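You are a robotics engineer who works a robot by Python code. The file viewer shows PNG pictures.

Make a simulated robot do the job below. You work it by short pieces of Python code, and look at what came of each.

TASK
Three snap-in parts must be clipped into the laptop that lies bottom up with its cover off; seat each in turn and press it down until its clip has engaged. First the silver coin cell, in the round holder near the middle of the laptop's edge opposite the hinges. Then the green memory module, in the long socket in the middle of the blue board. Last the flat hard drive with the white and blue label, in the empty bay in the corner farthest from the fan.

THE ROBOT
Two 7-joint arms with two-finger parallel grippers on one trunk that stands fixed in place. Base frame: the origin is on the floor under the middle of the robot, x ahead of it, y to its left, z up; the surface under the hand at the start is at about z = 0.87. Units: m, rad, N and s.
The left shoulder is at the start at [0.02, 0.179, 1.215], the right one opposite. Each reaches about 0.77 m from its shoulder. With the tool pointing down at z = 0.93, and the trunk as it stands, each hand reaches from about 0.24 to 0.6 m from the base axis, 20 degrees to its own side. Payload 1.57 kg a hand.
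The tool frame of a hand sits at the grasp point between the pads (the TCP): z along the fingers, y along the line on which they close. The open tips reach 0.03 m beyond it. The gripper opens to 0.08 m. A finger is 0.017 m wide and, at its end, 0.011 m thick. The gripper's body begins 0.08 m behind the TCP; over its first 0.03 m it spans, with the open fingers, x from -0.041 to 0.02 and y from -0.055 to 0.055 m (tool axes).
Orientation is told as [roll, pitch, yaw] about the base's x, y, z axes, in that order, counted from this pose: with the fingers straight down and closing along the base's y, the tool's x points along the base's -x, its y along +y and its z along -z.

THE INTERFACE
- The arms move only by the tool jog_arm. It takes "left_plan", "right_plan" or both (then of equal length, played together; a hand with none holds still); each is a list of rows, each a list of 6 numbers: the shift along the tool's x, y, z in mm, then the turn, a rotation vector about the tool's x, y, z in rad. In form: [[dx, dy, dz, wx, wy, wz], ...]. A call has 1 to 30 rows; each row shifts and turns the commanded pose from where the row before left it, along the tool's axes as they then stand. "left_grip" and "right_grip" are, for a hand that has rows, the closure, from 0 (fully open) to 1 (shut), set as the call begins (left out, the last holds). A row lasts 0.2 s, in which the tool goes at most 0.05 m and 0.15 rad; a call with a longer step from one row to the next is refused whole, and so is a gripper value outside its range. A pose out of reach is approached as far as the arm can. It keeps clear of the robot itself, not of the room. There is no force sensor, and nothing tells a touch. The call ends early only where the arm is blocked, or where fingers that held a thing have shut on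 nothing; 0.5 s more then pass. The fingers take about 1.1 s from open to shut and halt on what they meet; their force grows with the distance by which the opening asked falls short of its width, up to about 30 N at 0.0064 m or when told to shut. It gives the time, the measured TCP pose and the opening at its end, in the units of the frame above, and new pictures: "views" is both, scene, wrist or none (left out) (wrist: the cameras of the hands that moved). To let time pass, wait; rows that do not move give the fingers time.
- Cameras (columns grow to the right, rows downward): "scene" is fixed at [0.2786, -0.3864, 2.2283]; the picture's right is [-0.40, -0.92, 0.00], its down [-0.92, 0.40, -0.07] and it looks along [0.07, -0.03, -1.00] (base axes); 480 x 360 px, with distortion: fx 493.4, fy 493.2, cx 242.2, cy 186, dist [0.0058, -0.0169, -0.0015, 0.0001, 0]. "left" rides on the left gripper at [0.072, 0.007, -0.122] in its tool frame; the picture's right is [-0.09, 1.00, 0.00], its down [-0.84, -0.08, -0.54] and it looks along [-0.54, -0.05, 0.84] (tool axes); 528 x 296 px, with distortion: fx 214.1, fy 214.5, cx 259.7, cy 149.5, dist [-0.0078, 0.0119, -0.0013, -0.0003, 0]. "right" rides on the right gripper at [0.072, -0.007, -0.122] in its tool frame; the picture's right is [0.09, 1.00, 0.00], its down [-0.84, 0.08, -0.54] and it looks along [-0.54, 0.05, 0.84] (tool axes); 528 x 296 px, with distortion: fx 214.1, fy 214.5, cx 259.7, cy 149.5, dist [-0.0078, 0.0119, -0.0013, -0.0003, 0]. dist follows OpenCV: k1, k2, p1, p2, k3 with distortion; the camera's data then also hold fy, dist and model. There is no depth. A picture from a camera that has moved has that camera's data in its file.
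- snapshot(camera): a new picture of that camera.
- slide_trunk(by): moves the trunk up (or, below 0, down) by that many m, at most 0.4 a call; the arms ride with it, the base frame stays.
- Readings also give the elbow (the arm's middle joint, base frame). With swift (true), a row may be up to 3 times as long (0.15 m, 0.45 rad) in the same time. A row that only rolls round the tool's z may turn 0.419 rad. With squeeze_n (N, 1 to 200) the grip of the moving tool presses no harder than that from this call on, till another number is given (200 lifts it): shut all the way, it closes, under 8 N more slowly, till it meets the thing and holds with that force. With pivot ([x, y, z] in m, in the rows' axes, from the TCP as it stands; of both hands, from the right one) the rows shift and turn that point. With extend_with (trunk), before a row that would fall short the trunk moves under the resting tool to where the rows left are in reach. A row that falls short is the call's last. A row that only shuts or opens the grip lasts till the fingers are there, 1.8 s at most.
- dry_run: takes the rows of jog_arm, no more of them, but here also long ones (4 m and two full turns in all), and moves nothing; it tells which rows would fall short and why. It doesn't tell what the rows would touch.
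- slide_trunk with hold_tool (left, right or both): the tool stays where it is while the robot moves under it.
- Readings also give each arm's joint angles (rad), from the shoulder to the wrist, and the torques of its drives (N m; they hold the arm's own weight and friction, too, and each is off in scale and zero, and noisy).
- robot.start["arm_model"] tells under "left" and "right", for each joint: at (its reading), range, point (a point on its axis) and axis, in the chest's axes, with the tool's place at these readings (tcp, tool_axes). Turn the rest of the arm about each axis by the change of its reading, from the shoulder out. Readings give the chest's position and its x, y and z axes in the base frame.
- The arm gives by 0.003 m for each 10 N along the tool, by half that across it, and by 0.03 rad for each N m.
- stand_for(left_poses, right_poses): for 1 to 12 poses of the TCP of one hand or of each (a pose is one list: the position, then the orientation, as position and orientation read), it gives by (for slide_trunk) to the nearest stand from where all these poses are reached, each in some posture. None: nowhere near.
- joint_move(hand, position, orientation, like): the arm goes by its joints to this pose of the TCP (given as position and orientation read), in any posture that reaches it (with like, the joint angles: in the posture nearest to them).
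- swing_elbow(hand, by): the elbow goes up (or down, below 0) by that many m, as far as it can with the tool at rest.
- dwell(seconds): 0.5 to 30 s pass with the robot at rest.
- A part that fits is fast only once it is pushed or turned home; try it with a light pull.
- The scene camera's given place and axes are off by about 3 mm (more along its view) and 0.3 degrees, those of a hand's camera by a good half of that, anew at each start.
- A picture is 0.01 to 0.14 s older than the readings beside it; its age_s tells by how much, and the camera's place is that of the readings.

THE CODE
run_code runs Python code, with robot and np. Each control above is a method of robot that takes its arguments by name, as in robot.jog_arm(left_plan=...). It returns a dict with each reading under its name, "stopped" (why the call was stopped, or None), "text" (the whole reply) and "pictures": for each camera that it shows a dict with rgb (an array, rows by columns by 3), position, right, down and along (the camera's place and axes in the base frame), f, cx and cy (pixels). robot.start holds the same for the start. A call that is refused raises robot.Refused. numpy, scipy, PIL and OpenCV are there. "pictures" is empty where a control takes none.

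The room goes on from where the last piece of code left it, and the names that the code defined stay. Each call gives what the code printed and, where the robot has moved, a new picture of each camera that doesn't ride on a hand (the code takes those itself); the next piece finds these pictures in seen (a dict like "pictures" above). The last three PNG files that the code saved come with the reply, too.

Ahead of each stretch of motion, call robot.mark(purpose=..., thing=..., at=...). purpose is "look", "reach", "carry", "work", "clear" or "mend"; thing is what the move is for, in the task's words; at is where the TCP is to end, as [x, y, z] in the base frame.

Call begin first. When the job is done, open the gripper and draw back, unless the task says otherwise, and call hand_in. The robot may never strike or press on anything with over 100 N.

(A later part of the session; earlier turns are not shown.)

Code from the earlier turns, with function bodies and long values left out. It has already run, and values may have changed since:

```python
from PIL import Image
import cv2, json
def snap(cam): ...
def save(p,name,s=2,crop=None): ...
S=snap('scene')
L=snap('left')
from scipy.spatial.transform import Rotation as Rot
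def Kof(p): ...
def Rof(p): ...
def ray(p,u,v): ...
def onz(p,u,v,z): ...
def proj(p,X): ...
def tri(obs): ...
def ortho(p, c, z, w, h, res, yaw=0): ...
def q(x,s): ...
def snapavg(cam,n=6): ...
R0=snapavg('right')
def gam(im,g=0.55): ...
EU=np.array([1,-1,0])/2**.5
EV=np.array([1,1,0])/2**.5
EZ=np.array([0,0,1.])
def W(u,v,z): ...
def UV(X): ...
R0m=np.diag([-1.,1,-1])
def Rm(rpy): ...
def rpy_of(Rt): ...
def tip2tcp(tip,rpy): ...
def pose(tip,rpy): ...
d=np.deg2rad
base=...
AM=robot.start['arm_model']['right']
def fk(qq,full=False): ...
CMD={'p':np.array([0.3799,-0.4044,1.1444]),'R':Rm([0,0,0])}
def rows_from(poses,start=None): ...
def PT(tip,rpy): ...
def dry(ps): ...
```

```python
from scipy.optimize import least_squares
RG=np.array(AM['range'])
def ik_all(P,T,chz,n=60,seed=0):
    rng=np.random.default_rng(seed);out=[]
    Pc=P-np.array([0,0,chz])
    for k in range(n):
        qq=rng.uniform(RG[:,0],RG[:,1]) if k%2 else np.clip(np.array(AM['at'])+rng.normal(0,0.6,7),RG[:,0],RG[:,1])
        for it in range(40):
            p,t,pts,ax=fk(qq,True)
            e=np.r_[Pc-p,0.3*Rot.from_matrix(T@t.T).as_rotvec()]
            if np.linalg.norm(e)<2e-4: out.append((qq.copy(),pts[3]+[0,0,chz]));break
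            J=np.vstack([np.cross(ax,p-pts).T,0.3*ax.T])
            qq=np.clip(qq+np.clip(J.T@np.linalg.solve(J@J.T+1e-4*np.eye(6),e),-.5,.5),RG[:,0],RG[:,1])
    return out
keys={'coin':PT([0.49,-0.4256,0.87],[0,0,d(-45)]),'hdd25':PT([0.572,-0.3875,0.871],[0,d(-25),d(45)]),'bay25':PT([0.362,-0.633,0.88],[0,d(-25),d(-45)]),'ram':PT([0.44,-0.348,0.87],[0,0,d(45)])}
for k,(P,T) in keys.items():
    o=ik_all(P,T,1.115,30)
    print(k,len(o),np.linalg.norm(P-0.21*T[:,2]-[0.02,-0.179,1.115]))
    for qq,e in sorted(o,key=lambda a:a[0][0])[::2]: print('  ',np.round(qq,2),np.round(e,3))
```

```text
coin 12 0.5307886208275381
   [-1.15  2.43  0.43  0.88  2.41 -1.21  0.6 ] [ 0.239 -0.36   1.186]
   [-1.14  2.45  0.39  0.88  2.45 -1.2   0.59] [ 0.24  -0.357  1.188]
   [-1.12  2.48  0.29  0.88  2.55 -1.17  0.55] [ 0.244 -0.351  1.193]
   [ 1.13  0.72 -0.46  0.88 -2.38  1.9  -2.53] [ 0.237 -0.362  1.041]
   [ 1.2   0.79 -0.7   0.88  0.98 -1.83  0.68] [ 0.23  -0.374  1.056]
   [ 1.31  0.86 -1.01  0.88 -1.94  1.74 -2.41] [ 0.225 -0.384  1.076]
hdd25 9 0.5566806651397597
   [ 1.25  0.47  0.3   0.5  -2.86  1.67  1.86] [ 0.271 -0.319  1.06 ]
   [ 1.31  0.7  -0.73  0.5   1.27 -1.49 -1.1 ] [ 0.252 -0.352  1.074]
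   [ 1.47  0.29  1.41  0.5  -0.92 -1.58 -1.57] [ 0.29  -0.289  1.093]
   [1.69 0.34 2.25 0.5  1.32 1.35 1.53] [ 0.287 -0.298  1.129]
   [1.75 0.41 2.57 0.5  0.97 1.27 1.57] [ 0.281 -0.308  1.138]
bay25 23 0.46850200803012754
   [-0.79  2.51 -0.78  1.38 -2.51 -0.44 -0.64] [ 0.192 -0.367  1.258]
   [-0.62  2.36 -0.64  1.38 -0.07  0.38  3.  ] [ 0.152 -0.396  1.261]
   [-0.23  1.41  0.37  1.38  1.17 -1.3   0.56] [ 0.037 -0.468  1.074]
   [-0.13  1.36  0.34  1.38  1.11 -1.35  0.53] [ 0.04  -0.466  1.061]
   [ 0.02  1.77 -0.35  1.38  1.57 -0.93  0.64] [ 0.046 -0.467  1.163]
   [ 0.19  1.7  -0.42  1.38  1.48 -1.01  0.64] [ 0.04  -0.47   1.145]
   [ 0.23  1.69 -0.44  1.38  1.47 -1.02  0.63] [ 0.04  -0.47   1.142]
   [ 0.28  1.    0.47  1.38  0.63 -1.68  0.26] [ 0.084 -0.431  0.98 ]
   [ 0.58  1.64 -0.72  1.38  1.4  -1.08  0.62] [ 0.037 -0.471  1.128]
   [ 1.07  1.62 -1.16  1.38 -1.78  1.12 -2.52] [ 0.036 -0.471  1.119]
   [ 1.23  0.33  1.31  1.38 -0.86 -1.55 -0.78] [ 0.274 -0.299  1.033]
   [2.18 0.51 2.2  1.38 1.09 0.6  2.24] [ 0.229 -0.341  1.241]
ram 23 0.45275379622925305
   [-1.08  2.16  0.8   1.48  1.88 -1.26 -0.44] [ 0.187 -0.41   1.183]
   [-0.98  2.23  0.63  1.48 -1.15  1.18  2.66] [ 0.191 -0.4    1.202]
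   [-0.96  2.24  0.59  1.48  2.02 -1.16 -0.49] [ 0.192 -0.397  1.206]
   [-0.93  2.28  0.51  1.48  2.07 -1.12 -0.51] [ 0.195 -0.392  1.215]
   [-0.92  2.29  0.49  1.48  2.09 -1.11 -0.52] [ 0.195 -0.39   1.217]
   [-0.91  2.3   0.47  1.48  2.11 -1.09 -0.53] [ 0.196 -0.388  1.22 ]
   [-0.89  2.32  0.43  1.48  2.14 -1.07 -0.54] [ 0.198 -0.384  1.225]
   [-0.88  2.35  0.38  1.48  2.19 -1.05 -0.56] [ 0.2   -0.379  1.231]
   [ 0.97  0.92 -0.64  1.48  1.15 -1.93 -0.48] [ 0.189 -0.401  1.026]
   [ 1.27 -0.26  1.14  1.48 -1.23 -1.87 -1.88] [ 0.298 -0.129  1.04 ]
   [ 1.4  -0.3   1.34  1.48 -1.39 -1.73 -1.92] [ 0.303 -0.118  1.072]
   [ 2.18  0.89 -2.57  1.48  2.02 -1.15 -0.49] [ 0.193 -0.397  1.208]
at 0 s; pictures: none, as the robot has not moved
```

```python
def ik_near(P,T,chz,q0):
    qq=np.array(q0,float);Pc=P-np.array([0,0,chz])
    for it in range(100):
        p,t,pts,ax=fk(qq,True)
        e=np.r_[Pc-p,0.3*Rot.from_matrix(T@t.T).as_rotvec()]
        if np.linalg.norm(e)<1e-5: break
        J=np.vstack([np.cross(ax,p-pts).T,0.3*ax.T])
        qq=np.clip(qq+np.clip(J.T@np.linalg.solve(J@J.T+1e-4*np.eye(6),e),-.3,.3),RG[:,0],RG[:,1])
    return qq,np.linalg.norm(e)
P1,T1=PT([0.465,-0.415,1.08],[0,0,d(-45)])
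q1,e=ik_near(P1,T1,1.2153,[1.75,0.95,-1.55,1.0,1.55,-1.7,0.7]);print(q1,e)
for s in np.linspace(0,1,11):
    p,t,pts,ax=fk(np.array(AM['at'])*(1-s)+q1*s,True);print(round(s,1),p+[0,0,1.2153],np.round(np.rad2deg(rpy_of(t))),pts[3]+[0,0,1.2153])
print('bottle top',tri([(L,q(35,2.5),q(672,2.5)),(S,q(668,3),q(40,3))]), onz(S,q(675,3),q(140,3),0.87))
```

```text
[ 1.7904  0.9741 -1.5494  1.039   1.5745 -1.8084  0.8521] 7.464166661754034e-06
0.0 [ 0.38   -0.4045  1.1444] [-0. -0.  0.] [ 0.1103 -0.4222  1.351 ]
0.1 [ 0.351  -0.4636  1.1462] [  2.  -2. -13.] [ 0.0731 -0.4412  1.3343]
0.2 [ 0.324  -0.5034  1.1298] [  6.  -2. -25.] [ 0.0468 -0.4557  1.3072]
0.3 [ 0.3075 -0.5232  1.1008] [ 10.   0. -34.] [ 0.0344 -0.4654  1.2742]
0.4 [ 0.3058 -0.5249  1.0675] [ 14.   4. -39.] [ 0.0367 -0.4702  1.241 ]
0.5 [ 0.3188 -0.5123  1.0385] [ 15.   8. -42.] [ 0.0528 -0.47    1.2127]
0.6 [ 0.3435 -0.4903  1.0203] [ 16.  11. -43.] [ 0.0797 -0.4649  1.1942]
0.7 [ 0.3748 -0.4649  1.0171] [ 14.  12. -43.] [ 0.1133 -0.4553  1.1887]
0.8 [ 0.4082 -0.4413  1.0306] [ 10.  11. -43.] [ 0.1483 -0.4416  1.1977]
0.9 [ 0.4395 -0.4238  1.0615] [  6.   7. -43.] [ 0.1796 -0.4244  1.221 ]
1.0 [ 0.465 -0.415  1.11 ] [  0.  -0. -45.] [ 0.2025 -0.4042  1.2566]
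bottle top (array([ 0.7506, -0.5416,  1.0784]), [0.0026, 0.0026]) [ 0.7481 -0.5363  0.87  ]
at 0 s; pictures: none, as the robot has not moved
```

```python
LOG=[];PICS={}
def st(r,show=True):
    global LAST
    LAST=r
    p=np.array(r['right_position']);T=Rm(r['right_orientation'])
    LOG.append((r['time'],CMD['p'].copy(),CMD['R'].copy(),p,T,r['right_finger_gap'],r['right_joint angles'],r['right_joint torques'],r['chest position']))
    if show:
        print('t',r['time'],'stop',r['stopped'],'tipUV',UV(p+0.03*T[:,2]),'err mm(UVZ)',np.round(UV(p-CMD['p'])*1000,2),'rot',np.round(Rot.from_matrix(T@CMD['R'].T).as_rotvec(),4),'gap',r['right_finger_gap'])
        print('   q',r['right_joint angles'],'tau',r['right_joint torques'],'elbow',r['right_elbow'],'chest',r['chest position'])
    return r
def take(name,n=4):
    p=snapavg('right',n);p['cmd']=(CMD['p'].copy(),CMD['R'].copy());p['meas']=(np.array(LAST['right_position']),Rm(LAST['right_orientation']));p['gap']=LAST['right_finger_gap'];PICS[name]=p;return p
LAST=robot.start
R0['cmd']=(CMD['p'].copy(),CMD['R'].copy());R0['meas']=(np.array(LAST['right_position']),Rm(LAST['right_orientation']));R0['gap']=0.08;PICS['r0']=R0
robot.mark(purpose='reach',thing='silver coin cell',at=[float(x) for x in P1])
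r=robot.joint_move(hand='right',position=[float(x) for x in P1],orientation=[0,0,float(d(-45))],like=[float(x) for x in q1])
CMD['p'],CMD['R']=P1,T1
st(r);print(r['text'])
p=take('r1');save(p,'r.png',2.5)
```

```text
t 4.6 stop None tipUV [0.621  0.0351 1.0793] err mm(UVZ) [-1.27 -0.28 -0.7 ] rot [ 0.0007  0.0007 -0.0016] gap 0.0799
   q [1.747, 0.972, -1.466, 1.037, 1.531, -1.838, 0.852] tau [12.61, -1.9, 3.13, 0.65, -0.02, 0.04, -0.01] elbow [0.2054, -0.4046, 1.2538] chest [0.0006, -0.0001, 1.2157]
time: 4.6
left_position: [0.4351, -0.0213, 1.192]
left_orientation: [-0.001, 0.002, -0.002]
left_finger_gap: 0.0801
left_joint angles: [1.815, 0.122, -1.265, 1.183, 1.681, -1.969, 1.119]
left_joint torques: [13.62, 2.7, 6.92, -0.61, 0.05, 0.2, -0.15]
left_elbow: [0.303, 0.1892, 1.2925]
right_position: [0.4639, -0.4143, 1.1093]
right_orientation: [0.0, 0.001, -0.787]
right_finger_gap: 0.0799
right_joint angles: [1.747, 0.972, -1.466, 1.037, 1.531, -1.838, 0.852]
right_joint torques: [12.61, -1.9, 3.13, 0.65, -0.02, 0.04, -0.01]
right_elbow: [0.2054, -0.4046, 1.2538]
trunk travel left (down, up): [-0.268, 0.302]
chest position: [0.0006, -0.0001, 1.2157]
chest axes: [[1.0, 0.0, -0.0001], [0.0, 1.0, 0.0], [0.0001, 0.0, 1.0]]
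at 5 s; pictures: scene, r.png
```

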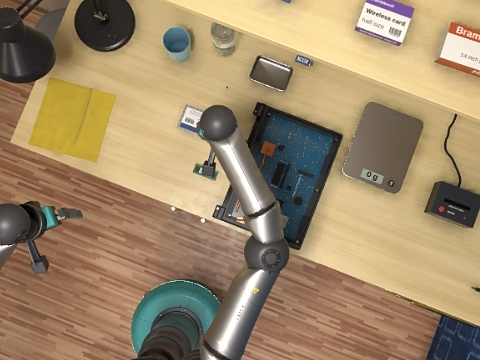

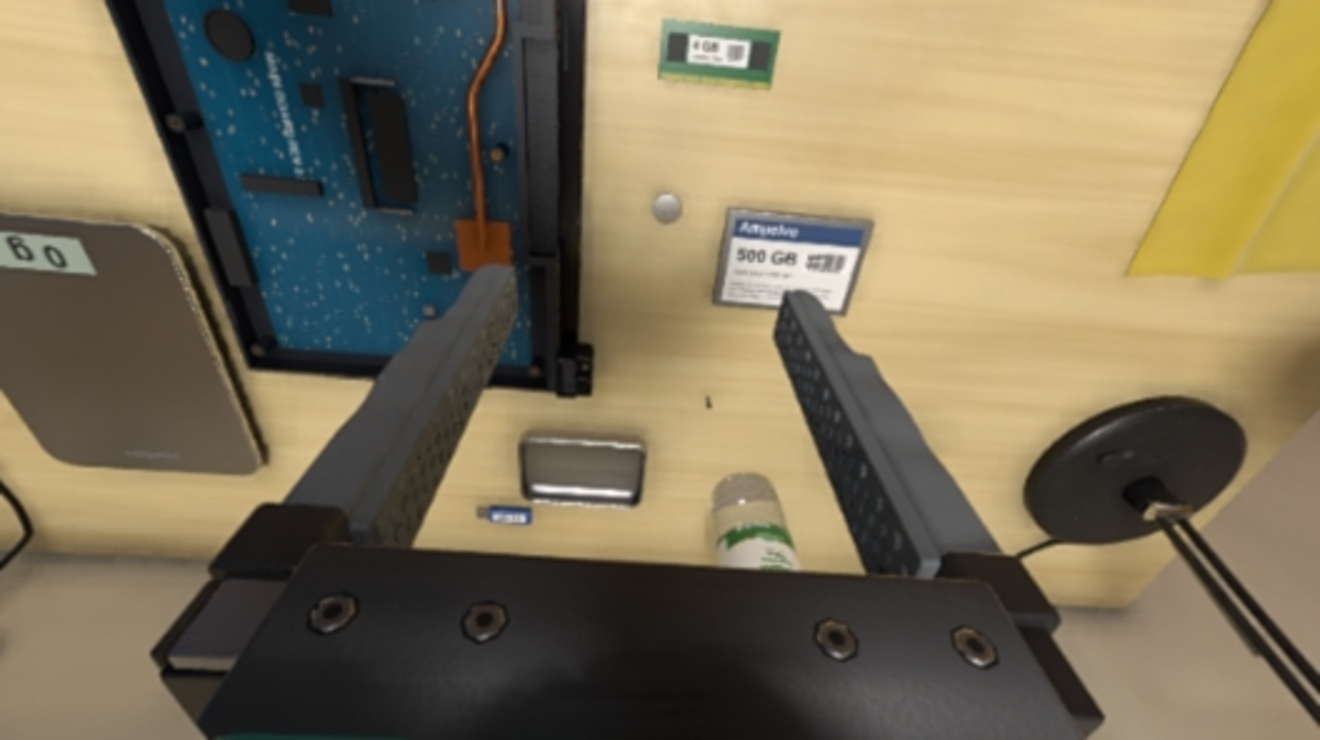

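```python
S1=snapavg('scene',3)
robot.mark(purpose='reach',thing='silver coin cell',at=[float(x) for x in P1-[0,0,0.1]])
r=robot.slide_trunk(by=-0.10)
CMD['p']=CMD['p']-[0,0,0.1]
st(r)
p=take('r2');save(p,'r.png',2.5)
print(dry([PT([0.49,-0.4256,0.92],[0,0,d(-45)]),PT([0.49,-0.4256,0.868],[0,0,d(-45)]),PT([0.49,-0.4256,0.93],[0,0,d(-45)]),PT([0.27,-0.548,0.93],[0,0,d(-45)]),PT([0.27,-0.548,0.875],[0,0,d(-45)]),PT([0.27,-0.548,0.93],[0,0,d(-45)]),PT([0.44,-0.348,0.93],[0,0,d(45)]),PT([0.44,-0.348,0.87],[0,0,d(45)]),PT([0.44,-0.348,0.93],[0,0,d(45)]),PT([0.353,-0.532,0.93],[0,0,d(-45)]),PT([0.353,-0.532,0.875],[0,0,d(-45)])]))
for t in (20,25,30):
    print(t,dry([PT([0.577,-0.3825,0.93],[0,d(-t),d(45)]),PT([0.577,-0.3825,0.871],[0,d(-t),d(45)])]))
```

```text
t 6.4 stop None tipUV [0.622  0.0356 0.9806] err mm(UVZ) [-0.28  0.28  0.6 ] rot [-0.0014  0.0014  0.0014] gap 0.0799
   q [1.758, 0.969, -1.478, 1.035, 1.534, -1.838, 0.852] tau [11.71, -1.14, 3.21, 0.88, 0.0, 0.2, -0.02] elbow [0.2046, -0.4047, 1.1532] chest [-0.0008, -0.0008, 1.1129]
every row is in reach
20 every row is in reach
25 every row is in reach
30 every row is in reach
at 6 s; pictures: scene, r.png
```

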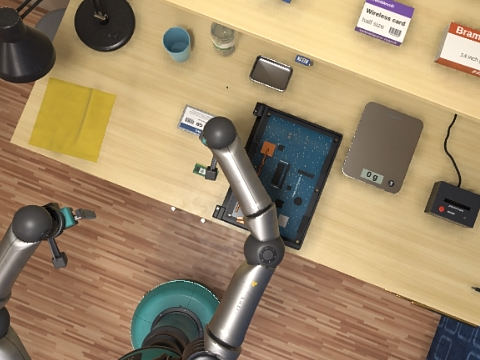

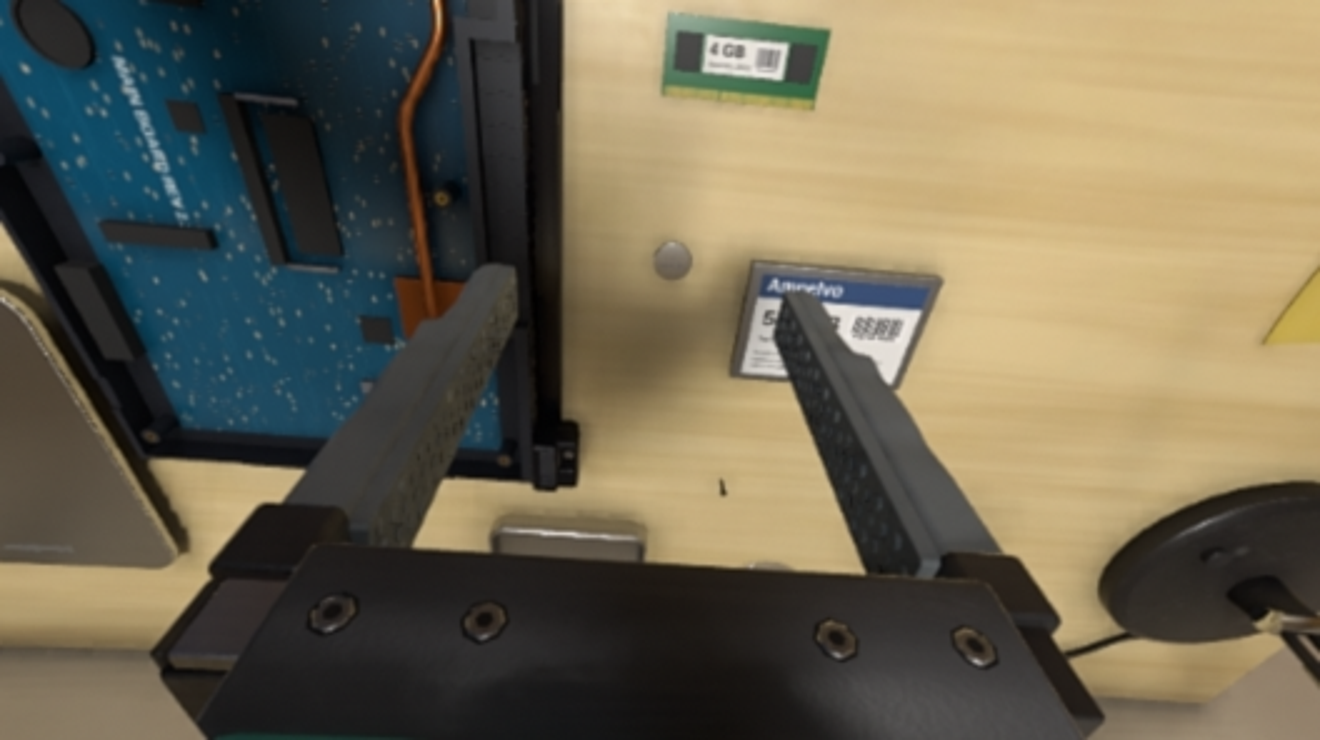

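```python
def oUV(p,u,v,z,w,h,res): return ortho(p,W(u,v,0),z,w,h,res,-np.pi/4)
def grid(im,u,v,res,step=0.005,col=(255,0,0)):
    im=im.copy();H,Wd=im.shape[:2]
    for k in np.arange(np.ceil((u-H/2*res)/step),(u+H/2*res)/step):
        y=int(round(H/2-(k*step-u)/res));cv2.line(im,(0,y),(10,y),col,1)
        if k%2==0: cv2.putText(im,'%d'%round(k*step*1000),(12,y+4),0,0.4,col,1)
    for k in np.arange(np.ceil((v-Wd/2*res)/step),(v+Wd/2*res)/step):
        x=int(round(Wd/2-(k*step-v)/res));cv2.line(im,(x,0),(x,10),col,1)
        if k%2==0: cv2.putText(im,'%d'%round(k*step*1000),(x-14,22),0,0.4,col,1)
    return im
r0,r1,r2=PICS['r0'],PICS['r1'],PICS['r2']
def T25(*o):
    X,e=tri([(p,q(a,2.5),q(b,2.5)) for p,a,b in o]);return UV(X),e
print('coin',T25((r0,611,298),(r1,667,207),(r2,673,260)))
print('ram',T25((r0,757,268),(r1,780,30),(r2,831,29)))
print('ram',T25((r0,707,203),(r1,663,19),(r2,668,13)))
for k in PICS:
    p=PICS[k];P,T=p['meas'];print(k,T.T@(p['position']-P),T.T@p['right'],T.T@p['along'])
save(np.hstack([grid(oUV(p,0.6,0.065,0.873,0.09,0.14,0.00015),0.6,0.065,0.00015) for p in (r0,r1,r2)]),'a.png',1)
save(gam(r2['rgb']),'b.png',10,(180,90,350,160))
```

```text
coin (array([0.651 , 0.0502, 0.8611]), [0.0004, 0.0009, 0.001])
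ram (array([0.5438, 0.1047, 0.8624]), [0.0007, 0.0005, 0.0008])
ram (array([0.5443, 0.0362, 0.8682]), [0.0004, 0.0002, 0.0005])
r0 [ 0.072  -0.0065 -0.1202] [ 0.0909  0.9958 -0.0023] [-0.5401  0.0512  0.84  ]
r1 [ 0.071  -0.0051 -0.1212] [0.0919 0.9957 0.0019] [-0.5386  0.0481  0.8412]
r2 [ 0.0718 -0.0067 -0.122 ] [ 0.0915  0.9958 -0.0015] [-0.5408  0.0509  0.8397]
at 6 s; pictures: a.png, b.png
```

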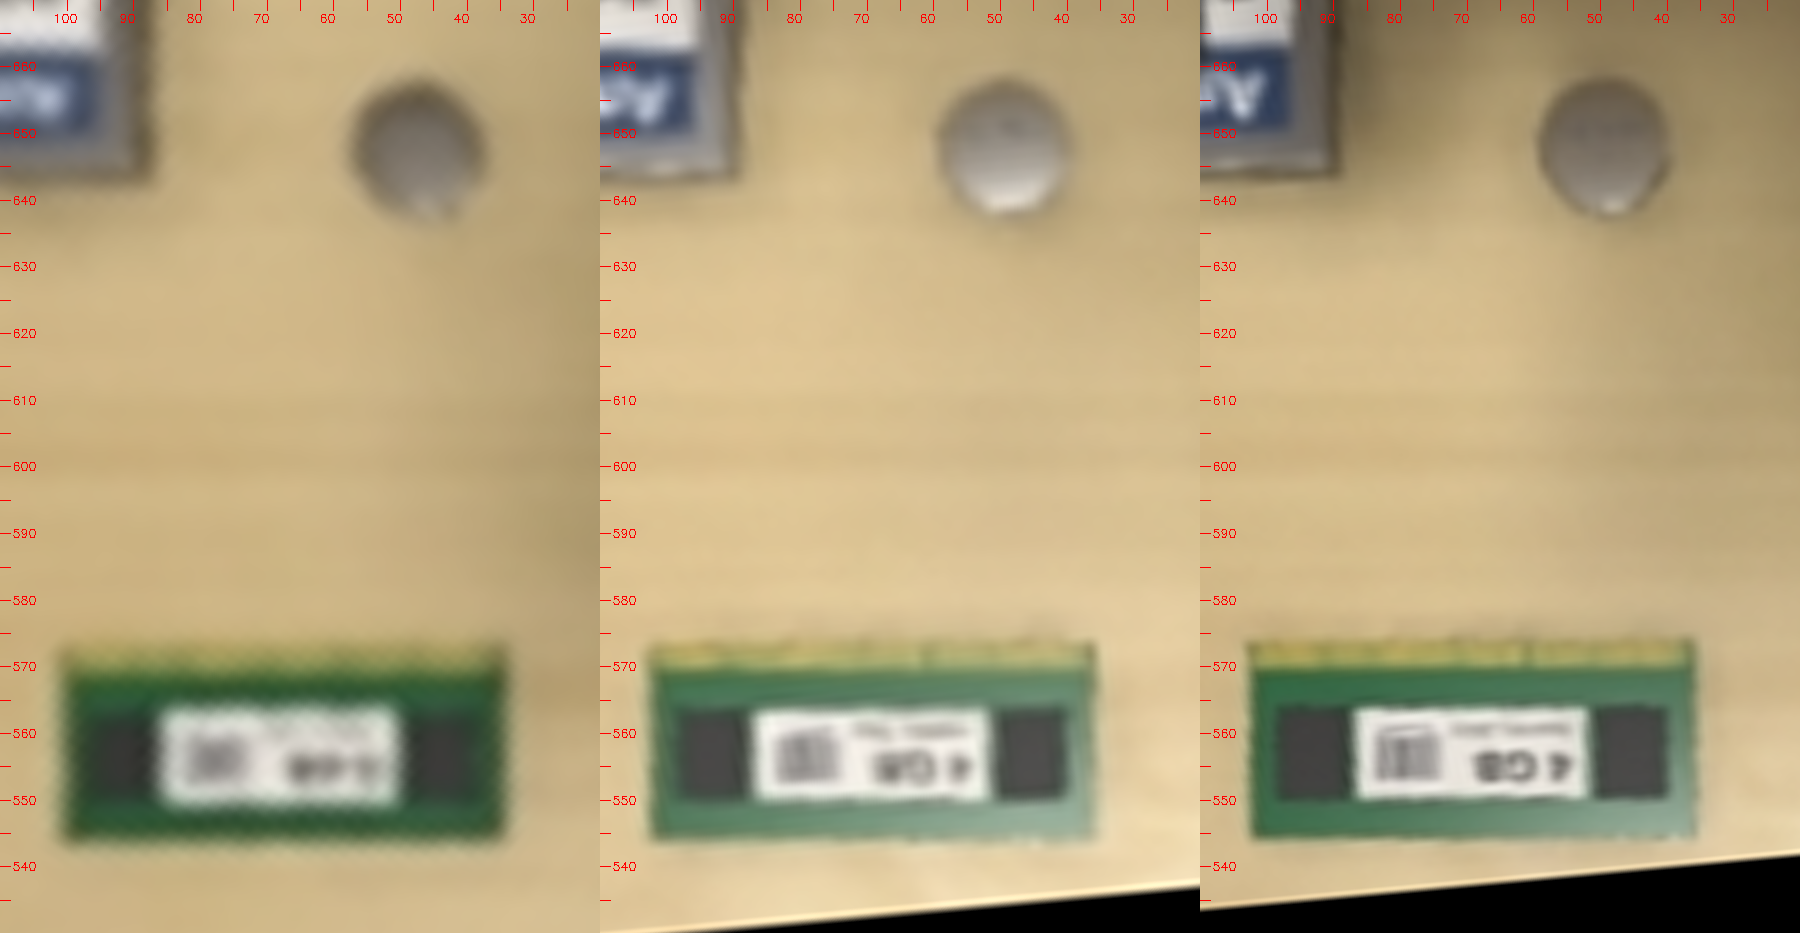

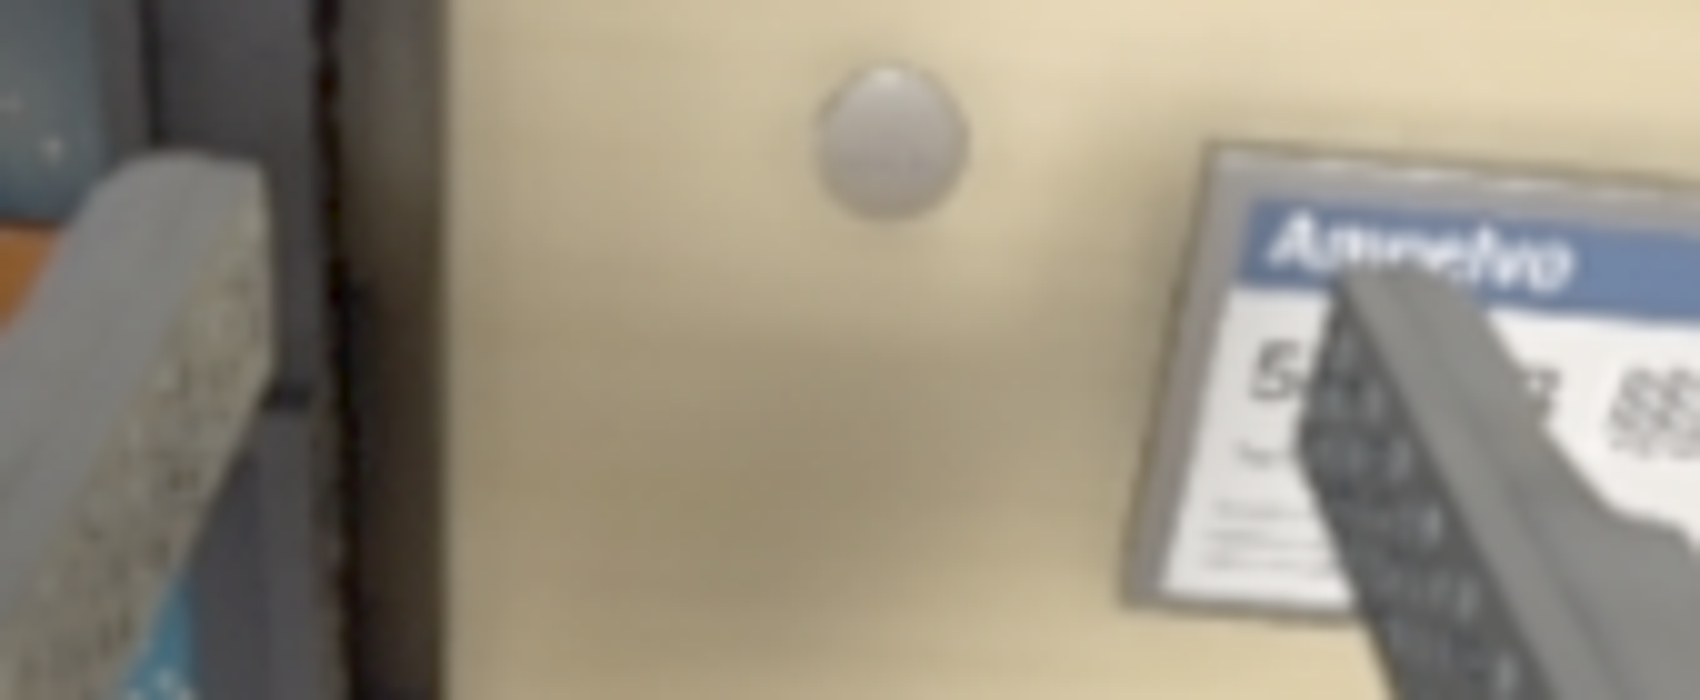

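```python
from scipy.spatial.transform import Slerp
from scipy.interpolate import make_interp_spline, BSpline
def path(ctrl,v=0.16,w=0.55,nmin=3,n=None):
    """ctrl: list of (P,T) control poses after the current one; smooth B-spline, eased"""
    C=[(CMD['p'],CMD['R'])]+list(ctrl)
    Rref=C[0][1]
    X=np.array([np.r_[P+0.03*T[:,2],Rot.from_matrix(T@Rref.T).as_rotvec()] for P,T in C])
    m=len(C);k=min(2,m-1)
    kn=np.r_[np.zeros(k),np.linspace(0,1,m-k+1),np.ones(k)]
    sp=BSpline(kn,X,k);tt=np.linspace(0,1,600);Y=sp(tt)
    ds=np.maximum(np.linalg.norm(np.diff(Y[:,:3],axis=0),axis=1)/v,np.linalg.norm(np.diff(Y[:,3:],axis=0),axis=1)/w)+1e-9
    s=np.r_[0,np.cumsum(ds)]
    if n is None: n=min(30,max(nmin,int(np.ceil(s[-1]/0.2+2))))
    wts=np.minimum(1,np.minimum(np.arange(n)+1,n-np.arange(n))/3.);fr=np.cumsum(wts)/wts.sum()
    out=[]
    for f in fr:
        y=sp(np.interp(f*s[-1],s,tt));T=Rot.from_rotvec(y[3:]).as_matrix()@Rref
        out.append((y[:3]-0.03*T[:,2],T))
    return out
def go(ctrl,purpose=None,thing=None,gap=None,squeeze=None,show=True,**kw):
    ps=path(ctrl,**kw)
    if purpose: robot.mark(purpose=purpose,thing=thing,at=[float(x) for x in ps[-1][0]])
    a={}
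    if gap is not None: a['right_grip']=float(np.clip(1-gap/0.08,0,1))
    if squeeze is not None: a['squeeze_n']=squeeze
    r=robot.jog_arm(right_plan=rows_from(ps),**a)
    CMD['p'],CMD['R']=ps[-1]
    if r['stopped']: print(r['text'])
    return st(r,show)
def grip(gap,squeeze=None,n=1,purpose=None,thing=None):
    if purpose: robot.mark(purpose=purpose,thing=thing,at=[float(x) for x in CMD['p']])
    a={} if squeeze is None else {'squeeze_n':squeeze}
    return st(robot.jog_arm(right_plan=[[0]*6]*n,right_grip=float(np.clip(1-gap/0.08,0,1)),**a))
def G(u,v,z,yaw=-45,pitch=0,roll=0): return PT(W(u,v,z),[d(roll),d(pitch),d(yaw)])
go([G(0.648,0.049,0.93),G(0.648,0.049,0.895)],'reach','silver coin cell',gap=0.034)
p=take('r3');save(p,'r.png',2.5)
save(gam(p['rgb'],0.8),'b.png',10,(180,70,350,160))
```

```text
t 7.9 stop None tipUV [0.6477 0.0488 0.8946] err mm(UVZ) [-0.22 -0.14 -0.4 ] rot [-0.      0.0028  0.0014] gap 0.0336
   q [1.571, 0.885, -1.473, 0.857, 1.506, -1.648, 0.756] tau [13.18, 0.15, 3.13, 0.24, -0.04, 0.17, -0.09] elbow [0.2249, -0.3861, 1.1152] chest [-0.0007, -0.0009, 1.1129]
at 8 s; pictures: scene, r.png, b.png
```

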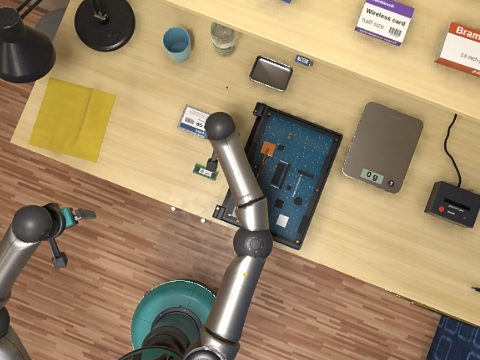

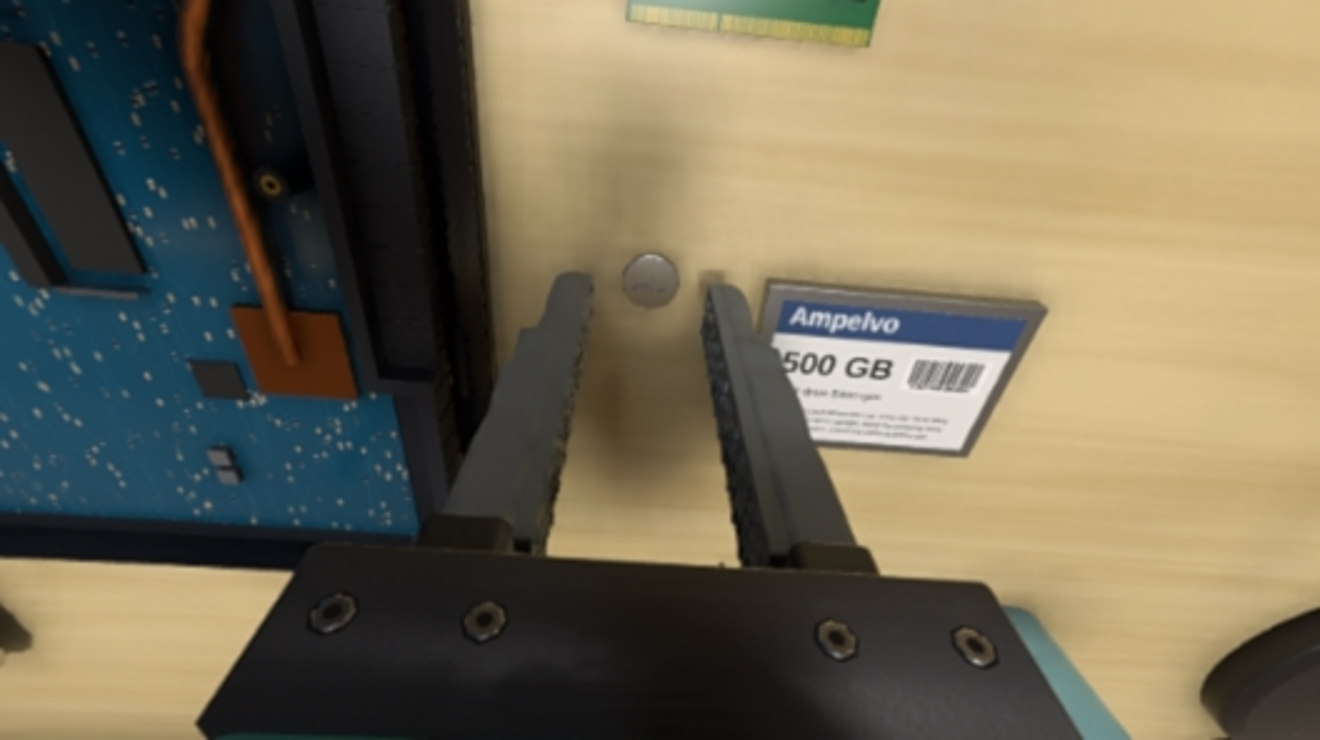

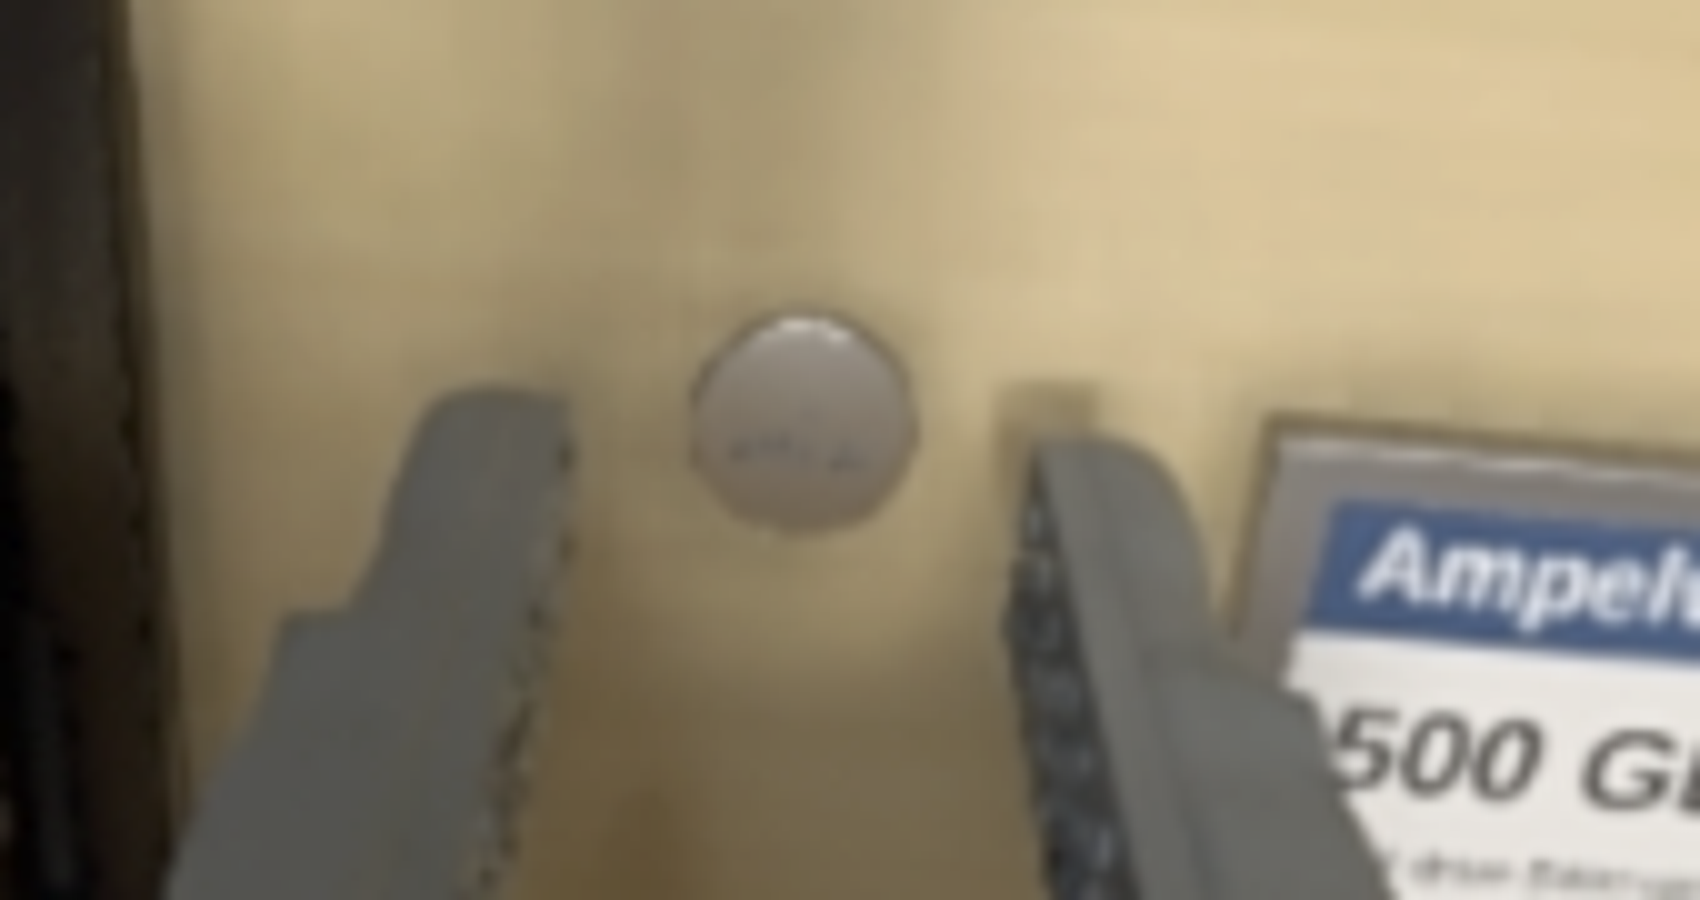

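```python
C0=np.array([0.072,-0.0068,-0.1217])
_r=np.array([0.0915,0.9958,0]);_a=np.array([-0.5400,0.0496,0.8402]);_r/=np.linalg.norm(_r);_a-=_r*(_a@_r);_a/=np.linalg.norm(_a)
RC0=np.array([_r,np.cross(_a,_r),_a]).T
HE=np.zeros(6);DP={};ZB=0.877
def nominal(p):
    # fuse commanded pose, tool reading and the camera's reported pose
    Tc=Rof(p).T@RC0.T;Tc=Rot.from_matrix(Tc).as_matrix()
    if p.get('contact'): w=np.array([0,.5,.5])
    else: w=np.array([.4,.35,.25])
    T=Rot.from_matrix(np.array([p['cmd'][1],p['meas'][1],Tc])).mean(w).as_matrix()
    Pc=np.array(p['position'])-T@C0
    return w[0]*p['cmd'][0]+w[1]*p['meas'][0]+w[2]*Pc,T
def toolpose(k,dp=None):
    p=PICS[k]
    if 'nom' not in p: p['nom']=nominal(p)
    P,T=p['nom'];dp=DP.get(k,np.zeros(6)) if dp is None else dp
    return P+dp[:3],Rot.from_rotvec(dp[3:]).as_matrix()@T
def cam(k,he=None,dp=None):
    he=HE if he is None else he
    P,T=toolpose(k,dp);Rc=T@Rot.from_rotvec(he[3:]).as_matrix()@RC0
    c=dict(PICS[k]);c.update(position=P+T@(C0+he[:3]),right=Rc[:,0],down=Rc[:,1],along=Rc[:,2]);return c
BU,BV,BW,BH,BR=0.63,-0.135,0.2,0.32,0.00025
def boardimg(k):
    im=oUV(cam(k),BU,BV,ZB,BW,BH,BR).astype(np.float32)
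    bl=cv2.GaussianBlur(im,(0,0),3)
    m=((bl[...,2]>1.35*bl[...,0]+4)).astype(np.uint8)
    m=cv2.morphologyEx(m,cv2.MORPH_CLOSE,np.ones((13,13),np.uint8));m=cv2.erode(m,np.ones((13,13),np.uint8)).astype(np.float32)
    g=im[...,0]+0.5*im[...,1]
    lo=cv2.GaussianBlur(g*m,(0,0),10)/(cv2.GaussianBlur(m,(0,0),10)+1e-3)
    return cv2.GaussianBlur((g-lo)*m,(0,0),2.0),m
def px2W(x,y,H,Wd,u=BU,v=BV,res=BR,z=None): return W(u+(H/2-y)*res,v+(Wd/2-x)*res,ZB if z is None else z)
def match_all(keys,refs,sr=14,h=26):
    B={k:boardimg(k) for k in keys};tracks=[];H,Wd=B[keys[0]][0].shape;used=np.ones((H,Wd),np.uint8)
    for ref in refs:
        g,m=B[ref]
        mm=(cv2.blur(m,(2*h,2*h))>0.8).astype(np.uint8)*used;mm[:h+sr+1]=0;mm[-h-sr-1:]=0;mm[:,:h+sr+1]=0;mm[:,-h-sr-1:]=0
        f=cv2.goodFeaturesToTrack(g,120,0.04,36,mask=mm,blockSize=15)
        if f is None: continue
        for x,y in f[:,0].astype(int):
            t=g[y-h:y+h+1,x-h:x+h+1];ob={}
            for k in keys:
                if B[k][1][y-h:y+h+1,x-h:x+h+1].mean()<0.75: continue
                c=cv2.matchTemplate(B[k][0][y-h-sr:y+h+sr+1,x-h-sr:x+h+sr+1],t,cv2.TM_CCOEFF_NORMED)
                j,i=np.unravel_index(c.argmax(),c.shape)
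                if c[j,i]<0.72 or min(i,j)==0 or max(i,j)==2*sr: continue
                dx=0.5*(c[j,i-1]-c[j,i+1])/(c[j,i-1]-2*c[j,i]+c[j,i+1]);dy=0.5*(c[j-1,i]-c[j+1,i])/(c[j-1,i]-2*c[j,i]+c[j+1,i])
                ob[k]=proj(cam(k),px2W(x+i+dx-sr,y+j+dy-sr,H,Wd))[0]
            if len(ob)>=2: tracks.append((px2W(x,y,H,Wd),ob));cv2.circle(used,(int(x),int(y)),36,0,-1)
    return tracks
from scipy.sparse import lil_matrix
TIPOBS=[]  # (key, tool point, pixel, sigma)
def ba(keys,tracks):
    global HE,ZB,COV
    n=len(tracks);nk=len(keys)
    idx={k:[i for i,t in enumerate(tracks) if k in t[1]] for k in keys}
    ob={k:np.array([tracks[i][1][k] for i in idx[k]]).reshape(-1,2) for k in keys}
    x0=np.r_[HE,ZB,np.concatenate([DP.get(k,np.zeros(6)) for k in keys]),np.array([t[0][:2] for t in tracks]).ravel()]
    def f(x):
        he=x[:6];X=np.c_[x[7+6*nk:].reshape(-1,2),np.full(n,x[6])];r=[he/np.r_[[.0015]*3,[.003]*3]]
        for j,k in enumerate(keys):
            dp=x[7+6*j:13+6*j];r.append(dp/np.r_[[.0003]*3,[.001]*3]/(1.5 if PICS[k].get('contact') else 1))
            if idx[k]:
                e=(proj(cam(k,he,dp),X[idx[k]])-ob[k])/0.25
                r.append((e/(1+(e**2).sum(1,keepdims=True)/4)**.25).ravel())
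        for k,tp,uv,s in TIPOBS:
            P,T=toolpose(k,np.zeros(6));r.append((proj(cam(k,he,np.zeros(6)),P+T@np.array(tp))[0]-uv)/s)
        return np.concatenate(r)
    s=least_squares(f,x0,x_scale=0.001,max_nfev=15)
    x=s.x;HE=x[:6];ZB=x[6]
    for j,k in enumerate(keys): DP[k]=x[7+6*j:13+6*j]
    COV=np.linalg.inv(s.jac.T@s.jac)
    print('n',n,{k:len(idx[k]) for k in keys},'rms',np.sqrt(np.mean(s.fun**2)).round(2));print('HE',HE*1000,'ZB',round(ZB,5),'sd',np.sqrt(np.diag(COV))[:7]*1000)
ks=['r0','r1','r2','r3']
for it in range(2):
    tr=match_all(ks,['r3','r2','r1']);ba(ks,tr)
for k in ks: print(k,DP[k]*1000)
def overlay(k,pts,crop,s,g=0.8,lines=None):
    c=cam(k);im=np.array(Image.fromarray(gam(c['rgb'],g)).crop(crop).resize(((crop[2]-crop[0])*s,(crop[3]-crop[1])*s),Image.BICUBIC))
    f=lambda X:((proj(c,X)-crop[:2]+.5)*s-.5)
    if len(pts):
        for u,v in f(pts): cv2.circle(im,(int(round(u)),int(round(v))),2,(255,0,0),-1)
    for l in (lines or []): cv2.polylines(im,[np.round(f(l)).astype(np.int32)],True,(255,0,0),1)
    return im
def tips(k):
    P,T=toolpose(k);g=PICS[k]['gap']/2
    return [P+T@[x,y,0.03] for x in(-.0085,.0085) for y in (-g,g,-g-.011,g+.011)]
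save(np.vstack([overlay(k,tips(k),(180,90,350,150),10) for k in ('r2','r3')]),'a.png',1)
save(np.hstack([grid(oUV(cam(k),0.61,0.065,0.873,0.09,0.14,0.00015),0.61,0.065,0.00015) for k in ('r0','r2','r3')]),'b.png',1)
```

```text
n 82 {'r0': 41, 'r1': 77, 'r2': 77, 'r3': 6} rms 0.54
HE [ 0.783   1.1443  0.0129 -2.4517  2.4929 -1.3901] ZB 0.87661 sd [0.7804 0.8209 1.4999 1.7876 1.6482 2.9043 1.7851]
n 87 {'r0': 62, 'r1': 84, 'r2': 83, 'r3': 4} rms 0.45
HE [ 0.9028  1.3423  0.0129 -2.7424  2.7435 -1.4035] ZB 0.87599 sd [0.7525 0.7979 1.4999 1.6452 1.5472 2.8989 1.7675]
r0 [-0.0848 -0.0134  0.2924 -0.7848  0.1183  0.2009]
r1 [ 0.0505 -0.018  -0.0657  1.1714  0.1053  0.9127]
r2 [ 0.1047  0.4436 -0.7517  0.6105 -1.4177 -1.8285]
r3 [-0.0704 -0.4122  0.525  -0.9634  0.6877  0.8263]
at 8 s; pictures: a.png, b.png
```

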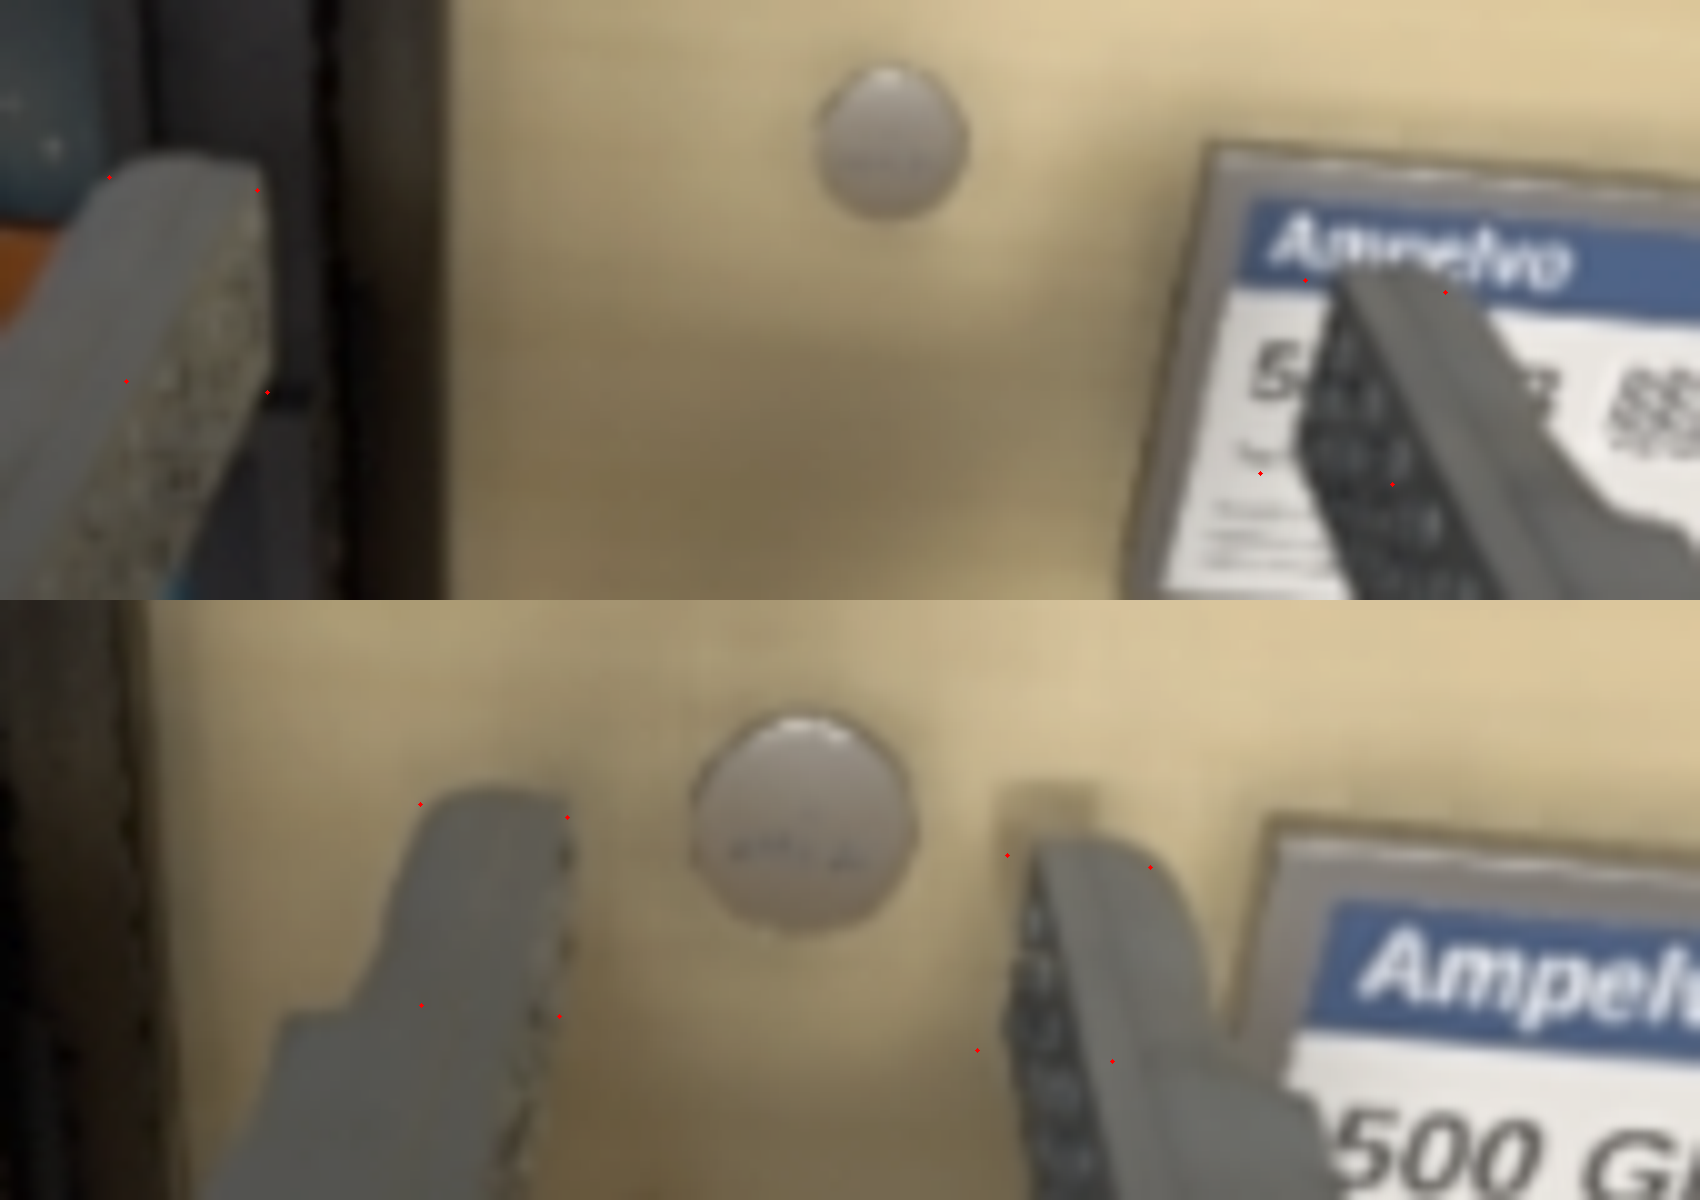

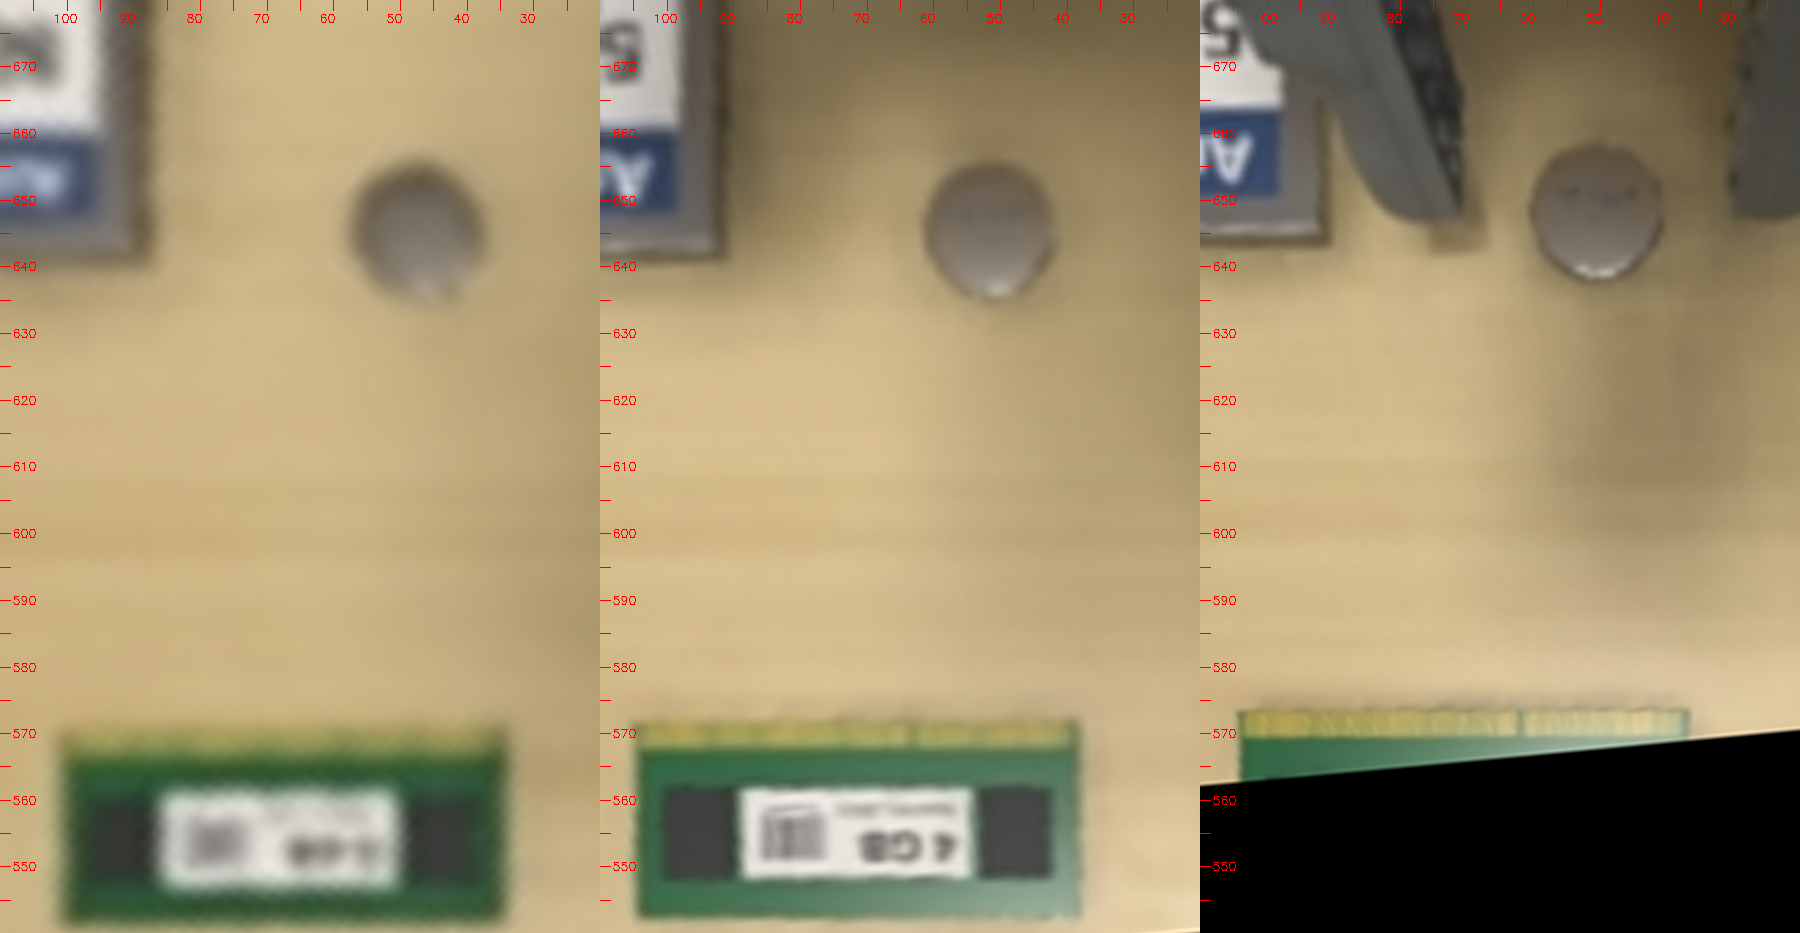

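```python
HE=np.zeros(6);DP={}
for z in (0.868,0.872,0.876,0.88,0.884,0.888,0.892):
    ZB=z;tr=match_all(ks,['r3','r2']);print(z,{k:sum(k in t[1] for t in tr) for k in ks})
ZB=0.88
save(np.hstack([grid(gam(oUV(cam(k),0.66,-0.135,ZB,0.2,0.28,0.0003),0.7),0.66,-0.135,0.0003,0.01) for k in ('r0','r2','r3')]),'b.png',1)
```

```text
0.868 {'r0': 5, 'r1': 56, 'r2': 55, 'r3': 7}
0.872 {'r0': 5, 'r1': 61, 'r2': 59, 'r3': 10}
0.876 {'r0': 18, 'r1': 60, 'r2': 61, 'r3': 7}
0.88 {'r0': 48, 'r1': 70, 'r2': 72, 'r3': 12}
0.884 {'r0': 70, 'r1': 77, 'r2': 78, 'r3': 54}
0.888 {'r0': 72, 'r1': 75, 'r2': 76, 'r3': 55}
0.892 {'r0': 3, 'r1': 44, 'r2': 67, 'r3': 40}
at 8 s; pictures: b.png
```

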